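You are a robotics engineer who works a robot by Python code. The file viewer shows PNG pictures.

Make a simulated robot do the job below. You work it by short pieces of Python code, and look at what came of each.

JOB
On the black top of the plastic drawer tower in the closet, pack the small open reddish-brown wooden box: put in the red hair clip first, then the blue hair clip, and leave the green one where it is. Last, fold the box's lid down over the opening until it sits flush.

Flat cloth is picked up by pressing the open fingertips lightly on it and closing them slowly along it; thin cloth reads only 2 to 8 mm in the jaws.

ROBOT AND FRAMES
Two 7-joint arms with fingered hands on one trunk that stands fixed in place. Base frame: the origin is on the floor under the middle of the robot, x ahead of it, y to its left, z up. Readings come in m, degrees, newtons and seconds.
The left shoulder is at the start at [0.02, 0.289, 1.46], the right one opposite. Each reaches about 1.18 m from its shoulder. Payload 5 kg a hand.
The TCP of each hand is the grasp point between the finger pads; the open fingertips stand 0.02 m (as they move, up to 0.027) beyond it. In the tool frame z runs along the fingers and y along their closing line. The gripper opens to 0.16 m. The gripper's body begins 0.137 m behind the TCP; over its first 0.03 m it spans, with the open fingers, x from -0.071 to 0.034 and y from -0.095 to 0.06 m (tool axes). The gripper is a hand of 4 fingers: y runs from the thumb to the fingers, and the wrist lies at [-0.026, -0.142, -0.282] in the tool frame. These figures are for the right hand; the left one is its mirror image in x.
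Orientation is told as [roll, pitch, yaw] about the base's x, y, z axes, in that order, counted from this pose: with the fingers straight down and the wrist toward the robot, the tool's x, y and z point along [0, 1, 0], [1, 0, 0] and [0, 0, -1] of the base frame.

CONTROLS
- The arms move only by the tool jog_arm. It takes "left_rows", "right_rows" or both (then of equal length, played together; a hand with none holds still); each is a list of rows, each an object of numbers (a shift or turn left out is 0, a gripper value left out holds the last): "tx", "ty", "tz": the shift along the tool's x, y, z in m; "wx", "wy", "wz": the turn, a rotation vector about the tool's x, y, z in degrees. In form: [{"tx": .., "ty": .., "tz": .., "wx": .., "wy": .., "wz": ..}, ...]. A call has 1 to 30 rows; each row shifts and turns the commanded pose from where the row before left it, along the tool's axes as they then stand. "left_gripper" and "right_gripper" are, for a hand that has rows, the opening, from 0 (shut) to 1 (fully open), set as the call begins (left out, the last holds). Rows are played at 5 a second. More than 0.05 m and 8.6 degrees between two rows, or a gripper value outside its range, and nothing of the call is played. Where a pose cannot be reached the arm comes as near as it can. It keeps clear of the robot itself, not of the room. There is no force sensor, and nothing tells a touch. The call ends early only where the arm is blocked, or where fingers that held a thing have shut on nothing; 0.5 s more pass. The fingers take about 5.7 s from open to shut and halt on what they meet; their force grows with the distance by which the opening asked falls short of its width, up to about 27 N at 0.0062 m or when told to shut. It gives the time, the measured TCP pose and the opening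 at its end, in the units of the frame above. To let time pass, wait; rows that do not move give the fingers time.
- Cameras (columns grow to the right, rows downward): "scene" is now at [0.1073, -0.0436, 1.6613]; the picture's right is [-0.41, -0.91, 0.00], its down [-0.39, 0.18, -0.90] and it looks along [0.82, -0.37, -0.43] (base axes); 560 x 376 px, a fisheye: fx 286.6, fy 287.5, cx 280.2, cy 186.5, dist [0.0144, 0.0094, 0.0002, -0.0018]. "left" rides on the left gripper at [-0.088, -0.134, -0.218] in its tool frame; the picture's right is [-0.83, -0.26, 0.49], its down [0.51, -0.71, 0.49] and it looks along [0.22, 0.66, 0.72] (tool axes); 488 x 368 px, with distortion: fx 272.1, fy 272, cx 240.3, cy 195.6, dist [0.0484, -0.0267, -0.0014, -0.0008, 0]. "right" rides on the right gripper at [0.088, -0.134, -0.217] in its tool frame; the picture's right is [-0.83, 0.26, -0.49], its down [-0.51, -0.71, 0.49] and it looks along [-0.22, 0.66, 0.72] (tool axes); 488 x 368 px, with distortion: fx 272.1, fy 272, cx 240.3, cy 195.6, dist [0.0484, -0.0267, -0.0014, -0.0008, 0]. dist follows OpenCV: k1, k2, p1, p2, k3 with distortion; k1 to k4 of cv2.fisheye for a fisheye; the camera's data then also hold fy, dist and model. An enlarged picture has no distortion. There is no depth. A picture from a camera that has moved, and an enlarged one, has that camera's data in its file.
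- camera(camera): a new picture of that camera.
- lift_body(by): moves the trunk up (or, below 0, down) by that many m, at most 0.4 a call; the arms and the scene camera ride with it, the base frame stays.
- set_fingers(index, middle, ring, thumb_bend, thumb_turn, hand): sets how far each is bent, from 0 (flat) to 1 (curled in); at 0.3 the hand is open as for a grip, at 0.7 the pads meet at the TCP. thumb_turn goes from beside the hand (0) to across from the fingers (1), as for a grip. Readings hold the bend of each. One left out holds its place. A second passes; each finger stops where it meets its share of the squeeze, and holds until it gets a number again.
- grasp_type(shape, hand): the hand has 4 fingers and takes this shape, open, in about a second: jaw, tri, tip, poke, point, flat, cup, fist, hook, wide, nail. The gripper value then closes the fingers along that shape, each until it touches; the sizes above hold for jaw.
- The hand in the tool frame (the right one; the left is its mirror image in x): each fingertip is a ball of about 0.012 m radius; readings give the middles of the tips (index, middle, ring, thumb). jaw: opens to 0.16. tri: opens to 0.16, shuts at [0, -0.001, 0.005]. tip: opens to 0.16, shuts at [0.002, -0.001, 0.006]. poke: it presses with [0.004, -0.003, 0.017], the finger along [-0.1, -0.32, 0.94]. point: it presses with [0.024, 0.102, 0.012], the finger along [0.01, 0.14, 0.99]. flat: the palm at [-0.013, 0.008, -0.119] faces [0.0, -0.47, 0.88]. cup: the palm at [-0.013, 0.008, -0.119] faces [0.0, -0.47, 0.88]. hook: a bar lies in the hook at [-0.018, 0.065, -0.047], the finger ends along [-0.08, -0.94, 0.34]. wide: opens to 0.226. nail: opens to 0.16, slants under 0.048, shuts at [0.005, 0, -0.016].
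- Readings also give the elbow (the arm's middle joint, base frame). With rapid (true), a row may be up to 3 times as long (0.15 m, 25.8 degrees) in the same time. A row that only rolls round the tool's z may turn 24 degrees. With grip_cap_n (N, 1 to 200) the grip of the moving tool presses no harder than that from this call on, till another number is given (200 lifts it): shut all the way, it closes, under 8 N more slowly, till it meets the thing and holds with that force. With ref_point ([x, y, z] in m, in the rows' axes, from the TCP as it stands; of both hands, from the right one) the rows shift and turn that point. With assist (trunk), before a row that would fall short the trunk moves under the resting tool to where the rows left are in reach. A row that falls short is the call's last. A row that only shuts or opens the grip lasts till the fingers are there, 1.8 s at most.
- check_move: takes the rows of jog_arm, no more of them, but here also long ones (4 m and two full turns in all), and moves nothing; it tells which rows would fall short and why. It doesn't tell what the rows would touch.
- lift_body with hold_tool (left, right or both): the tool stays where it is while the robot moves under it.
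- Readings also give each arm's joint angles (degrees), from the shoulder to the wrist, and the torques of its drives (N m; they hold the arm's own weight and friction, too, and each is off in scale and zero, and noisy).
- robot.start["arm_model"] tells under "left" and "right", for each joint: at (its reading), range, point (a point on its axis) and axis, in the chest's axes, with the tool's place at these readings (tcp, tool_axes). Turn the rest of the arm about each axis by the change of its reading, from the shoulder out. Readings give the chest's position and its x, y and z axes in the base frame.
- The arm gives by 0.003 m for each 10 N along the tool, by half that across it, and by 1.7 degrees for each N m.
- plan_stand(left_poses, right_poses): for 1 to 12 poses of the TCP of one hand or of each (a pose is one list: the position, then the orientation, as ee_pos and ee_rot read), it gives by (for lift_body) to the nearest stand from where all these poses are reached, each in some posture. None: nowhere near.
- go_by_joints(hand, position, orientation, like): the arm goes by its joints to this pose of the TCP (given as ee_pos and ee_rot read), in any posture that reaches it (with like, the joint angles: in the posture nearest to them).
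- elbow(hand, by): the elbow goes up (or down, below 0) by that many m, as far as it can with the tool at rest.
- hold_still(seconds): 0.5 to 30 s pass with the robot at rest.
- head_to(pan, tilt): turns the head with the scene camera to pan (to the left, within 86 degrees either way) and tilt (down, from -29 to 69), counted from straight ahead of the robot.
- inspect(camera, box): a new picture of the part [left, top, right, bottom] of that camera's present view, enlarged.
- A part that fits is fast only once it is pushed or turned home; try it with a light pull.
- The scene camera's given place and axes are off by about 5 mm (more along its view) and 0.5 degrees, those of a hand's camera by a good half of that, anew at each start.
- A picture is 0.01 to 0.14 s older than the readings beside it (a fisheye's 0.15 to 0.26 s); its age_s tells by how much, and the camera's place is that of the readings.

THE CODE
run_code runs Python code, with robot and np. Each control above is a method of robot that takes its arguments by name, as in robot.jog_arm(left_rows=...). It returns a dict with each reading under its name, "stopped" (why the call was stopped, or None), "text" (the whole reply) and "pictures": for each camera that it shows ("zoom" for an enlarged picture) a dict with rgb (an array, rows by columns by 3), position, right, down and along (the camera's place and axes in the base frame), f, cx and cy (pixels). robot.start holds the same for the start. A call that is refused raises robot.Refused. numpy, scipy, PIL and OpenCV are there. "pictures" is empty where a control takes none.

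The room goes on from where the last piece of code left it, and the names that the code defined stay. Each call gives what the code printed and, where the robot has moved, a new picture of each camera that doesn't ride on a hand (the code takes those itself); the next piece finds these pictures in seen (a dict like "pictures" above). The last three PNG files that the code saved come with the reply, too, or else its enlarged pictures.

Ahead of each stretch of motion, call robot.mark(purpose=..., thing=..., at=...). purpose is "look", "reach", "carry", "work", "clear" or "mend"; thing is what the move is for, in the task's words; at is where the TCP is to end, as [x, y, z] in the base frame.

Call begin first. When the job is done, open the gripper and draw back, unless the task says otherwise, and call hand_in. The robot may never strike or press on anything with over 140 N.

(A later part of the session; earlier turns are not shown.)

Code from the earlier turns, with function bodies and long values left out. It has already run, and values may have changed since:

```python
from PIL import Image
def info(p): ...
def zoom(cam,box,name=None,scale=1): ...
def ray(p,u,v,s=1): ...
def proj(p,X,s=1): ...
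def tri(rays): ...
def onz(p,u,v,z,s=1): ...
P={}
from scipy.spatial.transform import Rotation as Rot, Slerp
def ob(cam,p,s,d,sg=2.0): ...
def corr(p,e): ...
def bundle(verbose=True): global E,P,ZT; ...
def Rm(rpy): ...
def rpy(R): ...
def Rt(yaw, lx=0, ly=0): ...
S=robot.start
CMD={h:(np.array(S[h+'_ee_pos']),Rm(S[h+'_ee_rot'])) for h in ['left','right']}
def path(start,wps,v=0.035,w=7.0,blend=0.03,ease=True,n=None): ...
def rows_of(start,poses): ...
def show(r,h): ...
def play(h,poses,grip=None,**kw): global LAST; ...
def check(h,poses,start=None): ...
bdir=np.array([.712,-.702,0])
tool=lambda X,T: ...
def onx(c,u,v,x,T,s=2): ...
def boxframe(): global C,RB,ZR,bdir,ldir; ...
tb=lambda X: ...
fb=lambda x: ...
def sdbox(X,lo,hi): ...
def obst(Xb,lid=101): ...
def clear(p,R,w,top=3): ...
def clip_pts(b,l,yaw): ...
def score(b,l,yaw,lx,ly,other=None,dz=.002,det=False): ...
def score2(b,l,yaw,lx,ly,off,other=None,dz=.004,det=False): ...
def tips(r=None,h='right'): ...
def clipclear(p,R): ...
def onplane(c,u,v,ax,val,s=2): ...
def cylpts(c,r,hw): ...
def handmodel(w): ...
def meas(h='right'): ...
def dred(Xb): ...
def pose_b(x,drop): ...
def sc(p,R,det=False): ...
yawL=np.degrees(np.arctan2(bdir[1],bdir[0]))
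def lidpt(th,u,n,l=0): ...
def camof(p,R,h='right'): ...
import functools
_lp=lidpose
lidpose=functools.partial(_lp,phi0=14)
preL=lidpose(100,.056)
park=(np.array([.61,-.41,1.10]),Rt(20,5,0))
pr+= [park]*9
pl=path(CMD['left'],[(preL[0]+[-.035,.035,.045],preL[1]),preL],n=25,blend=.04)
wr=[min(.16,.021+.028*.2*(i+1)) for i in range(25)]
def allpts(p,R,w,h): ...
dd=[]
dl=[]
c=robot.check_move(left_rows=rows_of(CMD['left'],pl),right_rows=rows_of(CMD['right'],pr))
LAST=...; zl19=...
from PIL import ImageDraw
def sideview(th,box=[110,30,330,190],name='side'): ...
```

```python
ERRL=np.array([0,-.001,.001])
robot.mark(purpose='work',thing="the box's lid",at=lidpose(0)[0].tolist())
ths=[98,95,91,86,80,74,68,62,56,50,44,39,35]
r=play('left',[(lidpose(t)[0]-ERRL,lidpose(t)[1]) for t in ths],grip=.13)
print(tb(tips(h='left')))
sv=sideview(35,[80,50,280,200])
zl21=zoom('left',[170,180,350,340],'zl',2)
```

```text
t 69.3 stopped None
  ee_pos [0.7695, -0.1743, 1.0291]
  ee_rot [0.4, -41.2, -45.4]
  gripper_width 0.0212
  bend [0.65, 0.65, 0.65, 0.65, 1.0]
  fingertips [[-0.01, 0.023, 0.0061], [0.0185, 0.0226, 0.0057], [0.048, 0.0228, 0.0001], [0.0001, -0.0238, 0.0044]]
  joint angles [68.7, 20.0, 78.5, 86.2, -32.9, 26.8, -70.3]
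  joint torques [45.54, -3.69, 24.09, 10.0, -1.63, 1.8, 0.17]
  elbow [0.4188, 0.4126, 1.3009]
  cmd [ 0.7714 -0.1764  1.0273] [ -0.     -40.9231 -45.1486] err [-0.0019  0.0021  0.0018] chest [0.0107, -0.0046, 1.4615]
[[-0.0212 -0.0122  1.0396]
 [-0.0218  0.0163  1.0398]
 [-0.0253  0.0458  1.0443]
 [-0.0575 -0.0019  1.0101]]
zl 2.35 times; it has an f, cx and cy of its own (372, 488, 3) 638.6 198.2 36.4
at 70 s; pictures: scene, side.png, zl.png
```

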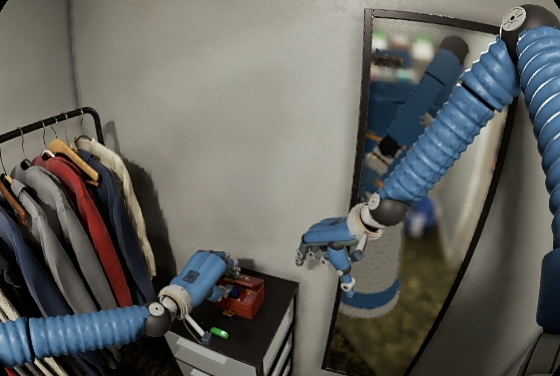

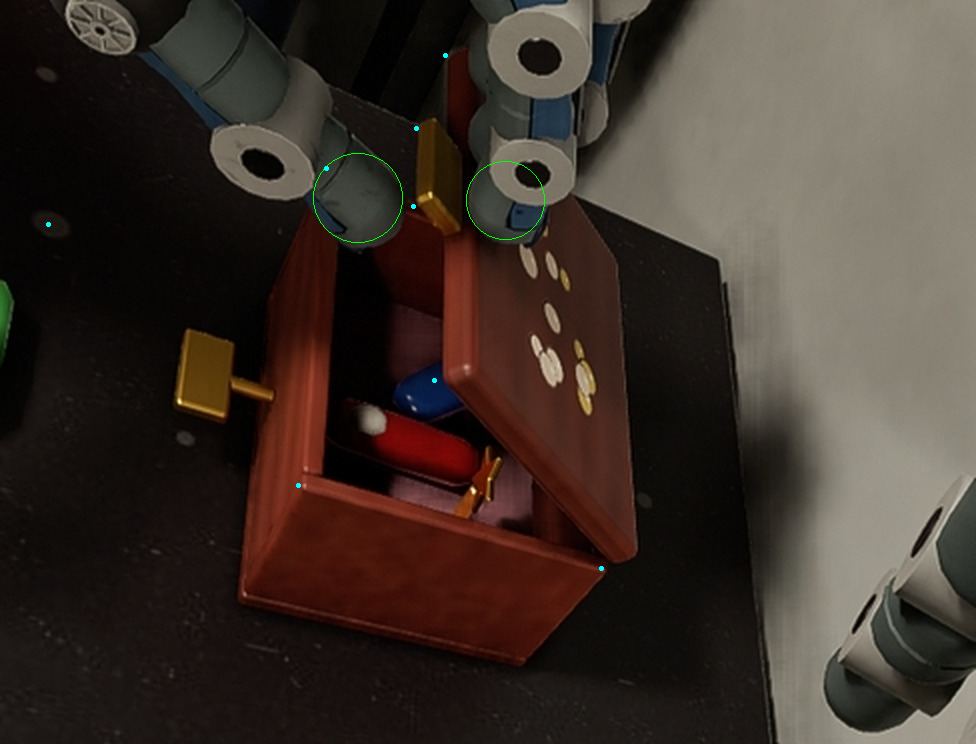

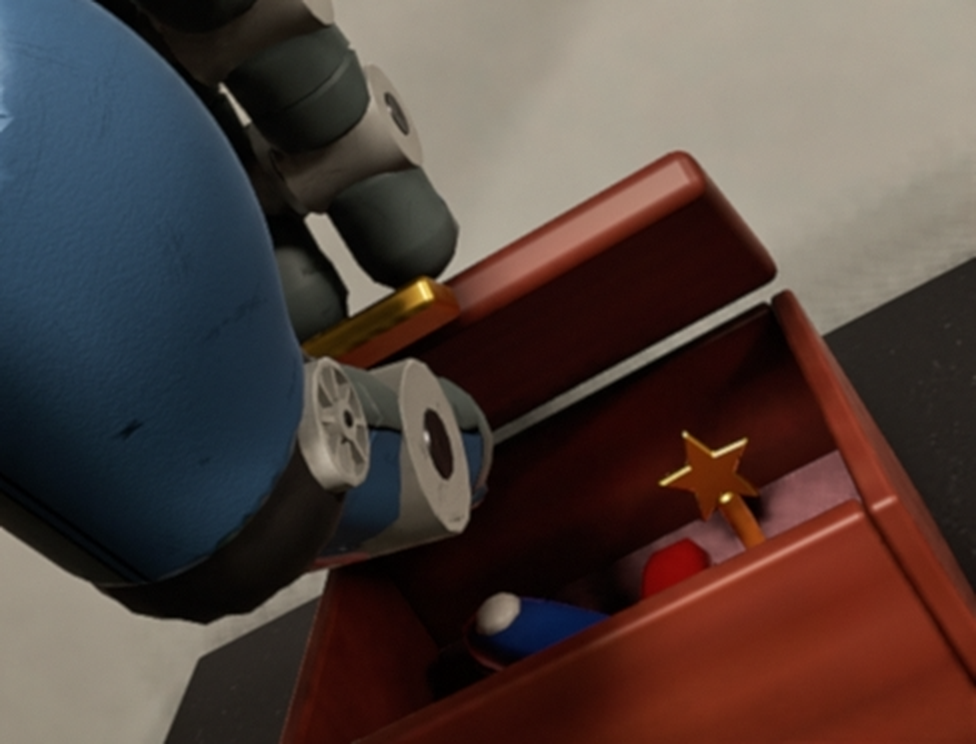

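```python
s0=corr(S['pictures']['scene'],E['scene']); l0=corr(left0,E['left'])
print('clothes',[tb(tri([ray(s0,*a),ray(l0,*b,2)])[0]) for a,b in [((153,277),(500,345)),((150,324),(530,465)),((131,327),(480,490))]],'elbow',tb(LAST['left_elbow']))
idxL=np.array([0,.023,.006])
def lidpose2(th):
    phi=np.interp(th,[0,35],[47,41]); ui=np.interp(th,[0,10,20,35],[.1015,.103,.107,.1125]); ni=np.interp(th,[0,35],[.022,.0245])
    R=Rt(yawL,0,-phi); return lidpt(th,ui,ni,-.003)-R@idxL,R
ths=[32,28,24,20,16,12.5,9.5,7,4.5,2.5,1,0]
for t in ths:
    p,R=lidpose2(t); X=tb([p+R@[0,-.024,.005],p+R@[0,-.022,.009]]); print(t,X[0],round(obst(X)['front'].min()-.014,4))
ERRL=meas('left')[0]-CMD['left'][0]
robot.mark(purpose='work',thing="the box's lid",at=lidpose2(0)[0].tolist())
r=play('left',[(lidpose2(t)[0]-ERRL,lidpose2(t)[1]) for t in ths])
print(tb(tips(h='left')),tb(LAST['left_elbow']))
sv=sideview(0,[80,50,280,200])
zl22=zoom('left',[190,170,370,330],'zl',2)
```

```text
clothes [array([0.043 , 0.4907, 0.7703]), array([-0.1152,  0.4241,  0.6352]), array([-0.1889,  0.4748,  0.6638])] elbow [-0.7059  0.1632  1.3009]
32 [-0.0602 -0.003   1.0039] 0.0336
28 [-0.064  -0.003   0.9966] 0.0267
24 [-0.0673 -0.003   0.9892] 0.0201
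20 [-0.07   -0.003   0.9816] 0.0139
16 [-0.072  -0.003   0.9739] 0.0083
12.5 [-0.0733 -0.003   0.9671] 0.0044
9.5 [-0.0742 -0.003   0.9613] 0.0025
7 [-0.0752 -0.003   0.9565] 0.0027
4.5 [-0.076  -0.003   0.9517] 0.0035
2.5 [-0.0765 -0.003   0.9478] 0.004
1 [-0.0768 -0.003   0.9449] 0.0042
0 [-0.077 -0.003  0.943] 0.0044
t 73.1 stopped None
  ee_pos [0.7532, -0.1614, 0.9665]
  ee_rot [0.5, -47.5, -45.5]
  gripper_width 0.022
  bend [0.65, 0.64, 0.65, 0.65, 1.0]
  fingertips [[-0.01, 0.023, 0.0061], [0.0189, 0.0241, 0.0062], [0.048, 0.0228, 0.0001], [0.0001, -0.0238, 0.0044]]
  joint angles [52.4, 20.8, 90.3, 80.9, -63.2, 23.3, -57.0]
  joint torques [37.26, -4.9, 17.96, 13.56, -0.45, 1.96, 0.03]
  elbow [0.3608, 0.4139, 1.1985]
  cmd [ 0.7554 -0.1616  0.9622] [  0.     -47.     -45.1486] err [-0.0022  0.0002  0.0043] chest [0.01, -0.0036, 1.4601]
[[-0.0431 -0.0146  0.9793]
 [-0.0423  0.0143  0.9802]
 [-0.0477  0.0433  0.9835]
 [-0.076  -0.0044  0.946 ]] [-0.7478  0.123   1.1985]
zl 2.34 times; it has an f, cx and cy of its own (372, 488, 3) 637.5 152.1 59.9
at 74 s; pictures: scene, side.png, zl.png
```

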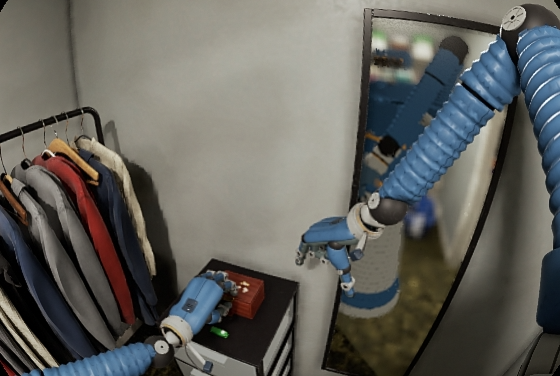

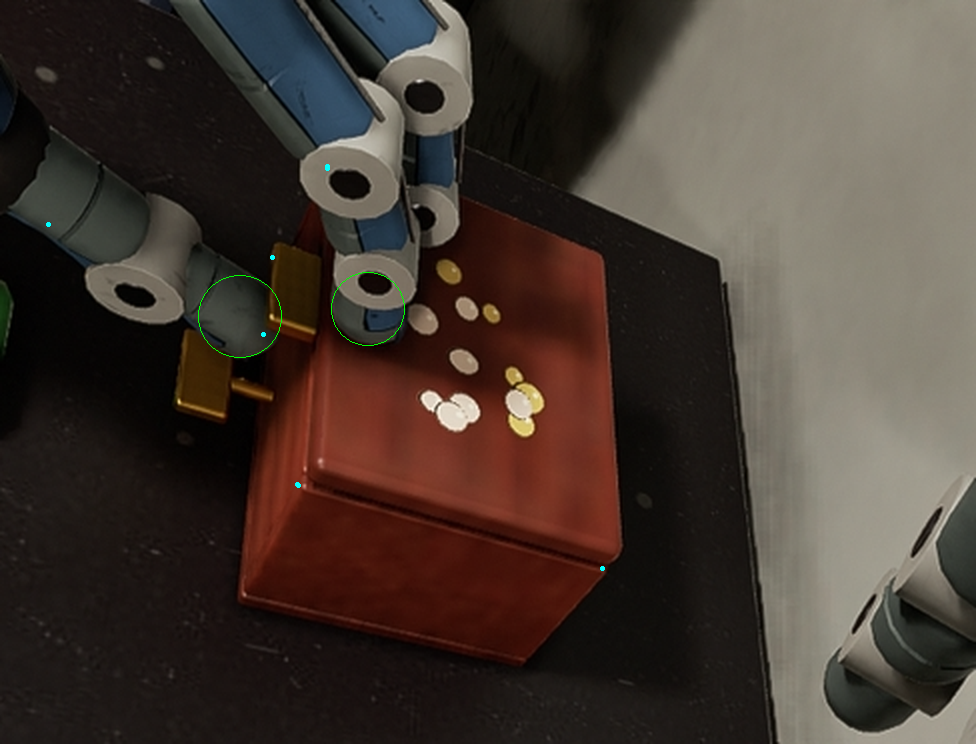

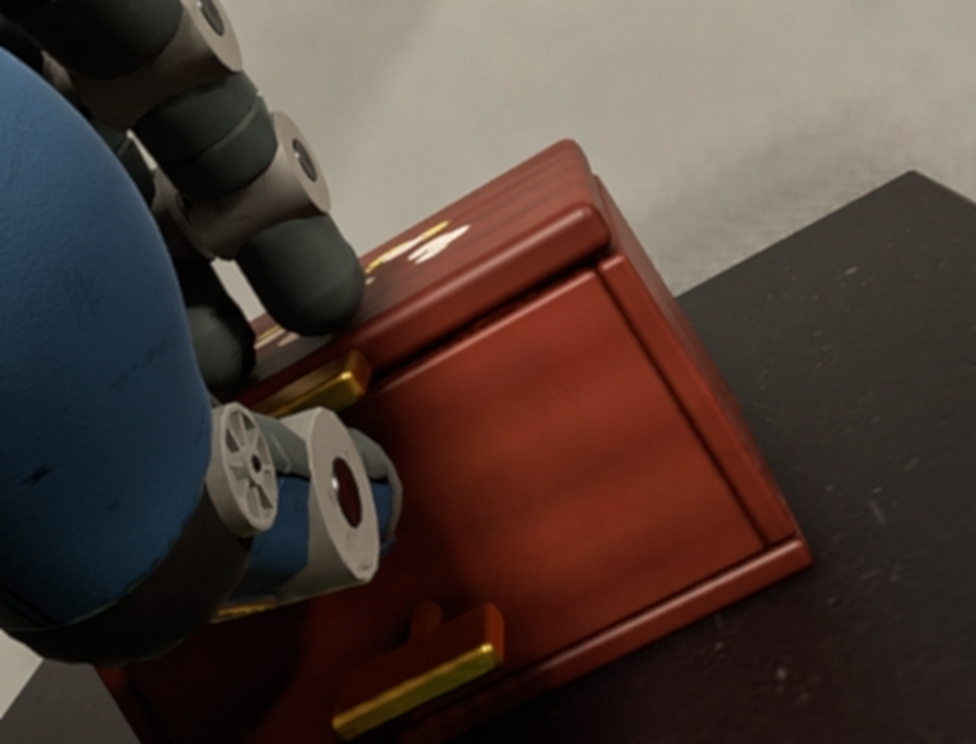

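```python
p=robot.camera(camera='right')['pictures']['right']
uv=proj(p,[P['rimFR'],P['rimBR']]).mean(0); print(uv)
z1=zoom('right',[int(uv[0]-45),int(uv[1]-35),int(uv[0]+45),int(uv[1]+33)],'seamR',2)
p=robot.camera(camera='left')['pictures']['left']
uv=proj(p,[P['rimFR']])[0]
z2=zoom('left',[int(uv[0]-85),int(uv[1]-35),int(uv[0]+35),int(uv[1]+55)],'seamL',2)
```

```text
[174.2687 159.0854]
seamR 5.47 times; it has an f, cx and cy of its own (372, 488, 3) 1488.5 603.9 390.7
seamL 4.09 times; it has an f, cx and cy of its own (372, 488, 3) 1111.7 62.5 13.4
at 77 s; pictures: seamR.png, seamL.png
```

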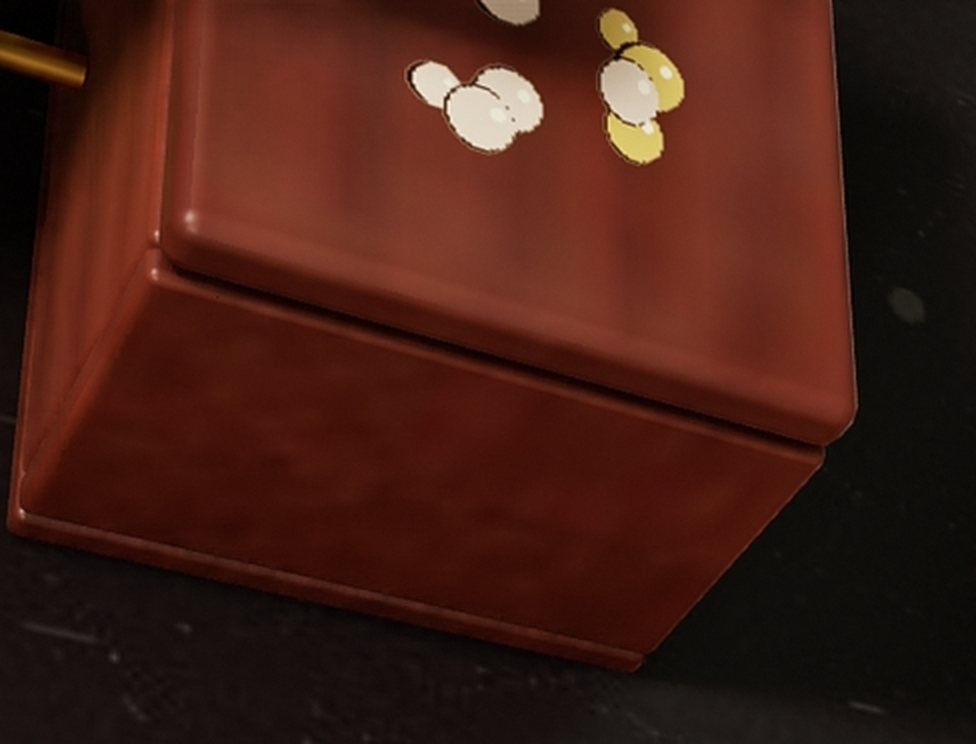

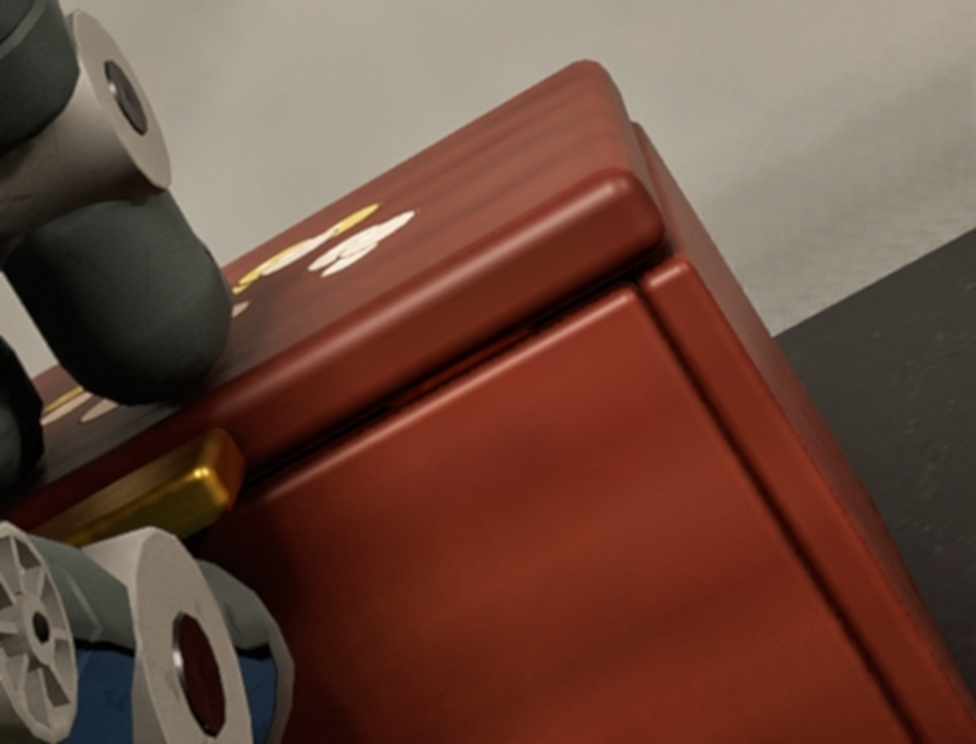

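```python
p0,Rr=CMD['left']
first=[(p0+[0,0,.003],Rr),(p0-bdir*.005+[0,0,.006],Rr),(p0-bdir*.014+[0,0,.012],Rr),(p0-bdir*.026+[0,0,.024],Rr)]
end=(p0-bdir*.12+[0,0,.17],Rt(yawL,0,-30))
fr=[.12,.27,.43,.59,.74,.86,.95,1]
sl=Slerp([0,1],Rot.from_matrix([Rr,end[1]]))
poses=first+[(first[-1][0]+(end[0]-first[-1][0])*f,sl(f).as_matrix()) for f in fr]
c=check('left',poses)
if 'every row is in reach' in c['text']:
    robot.mark(purpose='clear',thing="the box's lid",at=end[0].tolist())
    r=play('left',poses,grip=1.0)
    z1=zoom('right',[129,124,219,192],'seamR',2)
    z2=zoom('right',[30,50,270,230],'overview',2)
    print('green',onz(corr(z2,E['right']),*proj(corr(z2,E['right']),P['greengem'],2)[0],.896,2),proj(corr(z2,E['right']),[P['greengem'],P['rimFR'],P['keyFL'],P['keyFR']],2))
    p=robot.camera(camera='left')['pictures']['left']; Image.fromarray(p['rgb']).resize((976,736),Image.LANCZOS).save('left.png')
```

```text
every row is in reach
left fingertips at the last pose, as now bent (base frame): [[0.678, -0.098, 1.14], [0.698, -0.078, 1.14], [0.717, -0.055, 1.145], [0.656, -0.062, 1.117]]
t 81.7 stopped None
  ee_pos [0.6687, -0.0748, 1.1329]
  ee_rot [0.1, -30.4, -45.1]
  gripper_width 0.1585
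  bend [0.31, 0.3, 0.3, 0.3, 0.97]
  fingertips [[-0.0103, 0.089, 0.0063], [0.0206, 0.0922, 0.0054], [0.048, 0.0929, 0.0014], [-0.0002, -0.0933, 0.0029]]
  joint angles [92.8, 33.4, 65.6, 115.6, 0.4, 35.5, -84.0]
  joint torques [41.01, -0.51, 24.86, 5.1, -2.44, 0.35, 0.1]
  elbow [0.4131, 0.5083, 1.465]
  cmd [ 0.6708 -0.0766  1.1322] [  0.     -30.     -45.1486] err [-0.0021  0.0018  0.0007] chest [0.0102, -0.0018, 1.4587]
seamR 5.47 times; it has an f, cx and cy of its own (372, 488, 3) 1488.5 603.9 390.7
overview 2.07 times; it has an f, cx and cy of its own (372, 488, 3) 563.5 426.5 299.2
green [ 0.6827 -0.1095  0.896 ] [[168.2152 304.6946]
 [449.6008 405.2128]
 [354.5866 272.3942]
 [345.2445 337.0609]]
at 83 s; pictures: scene, seamR.png, overview.png, left.png
```

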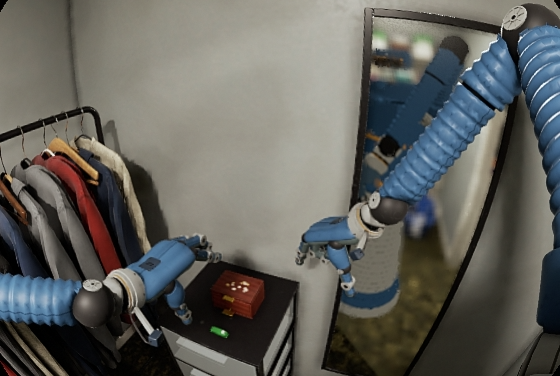

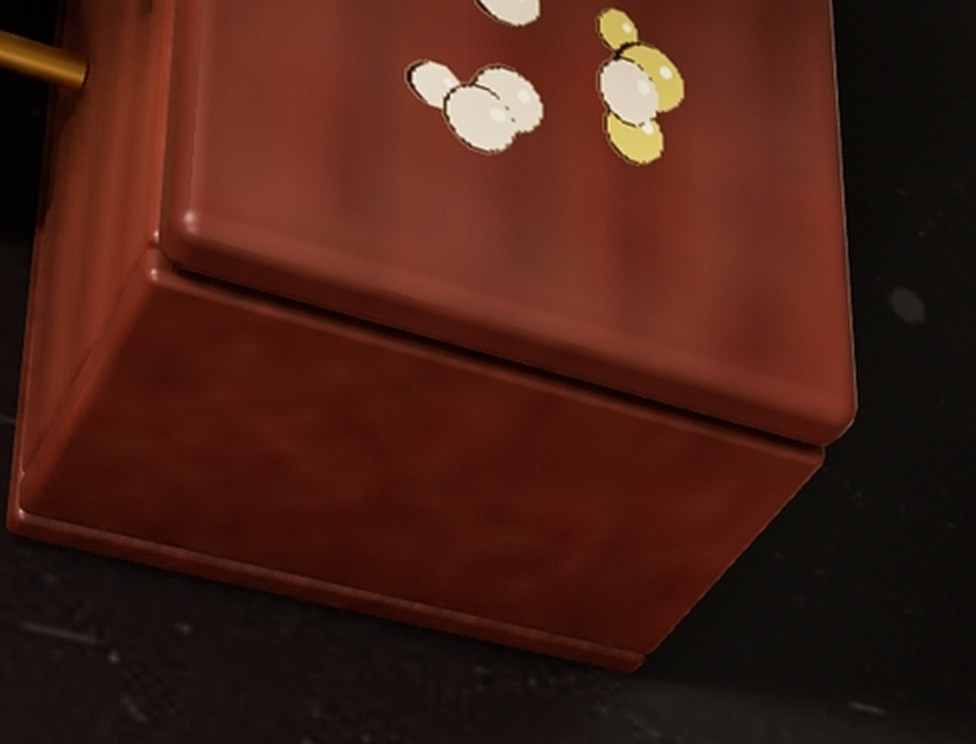

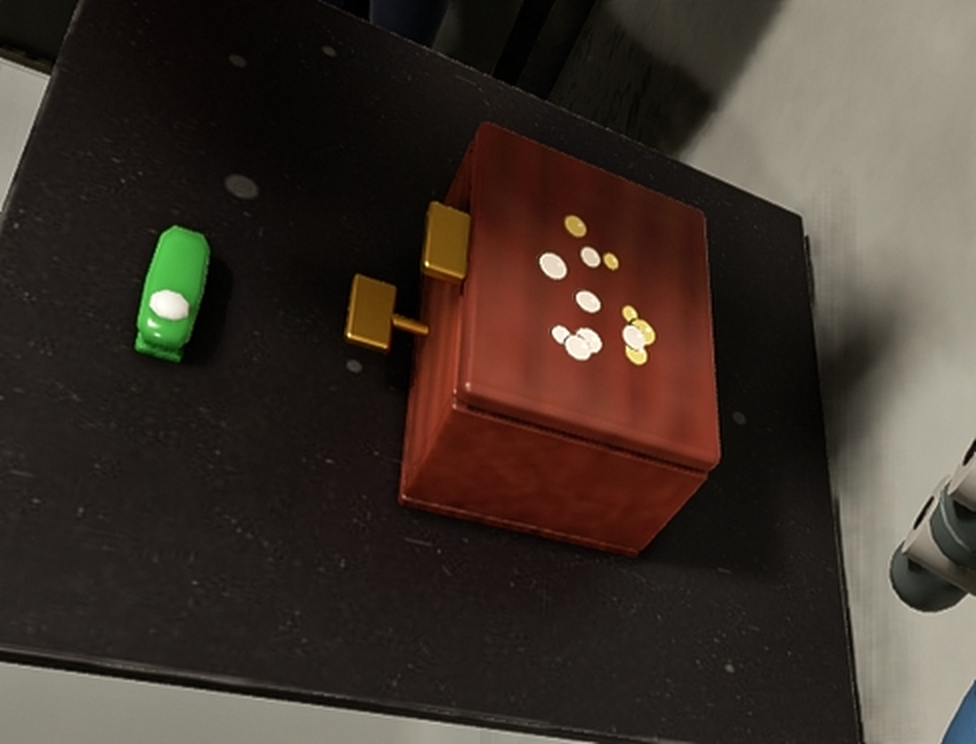

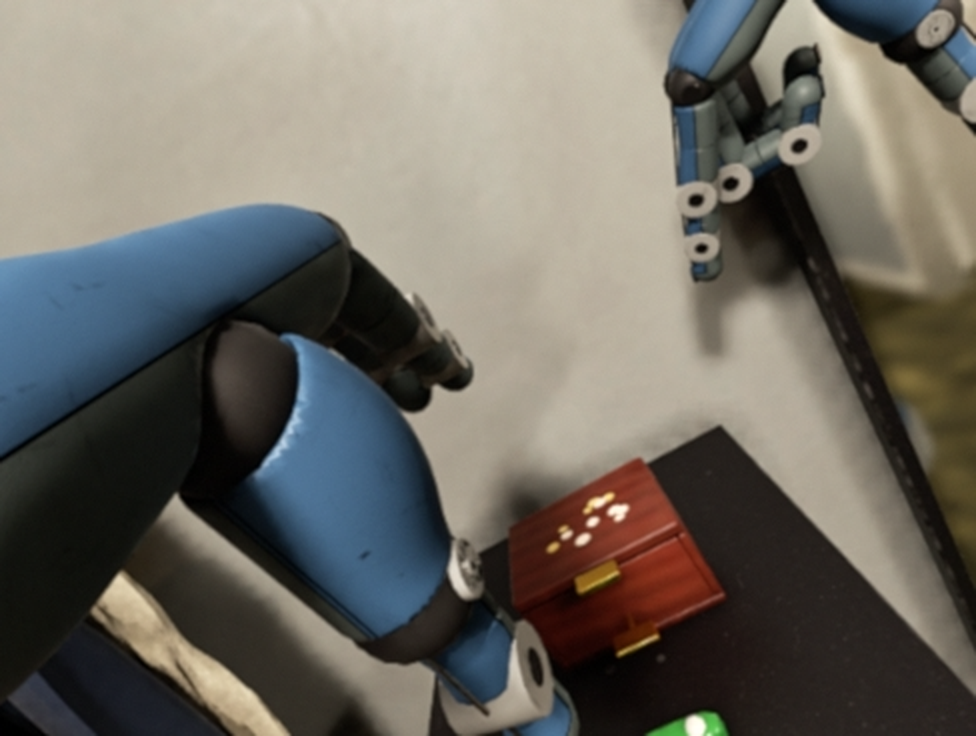

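Request:
hand_in()

```text
Handed in.
```

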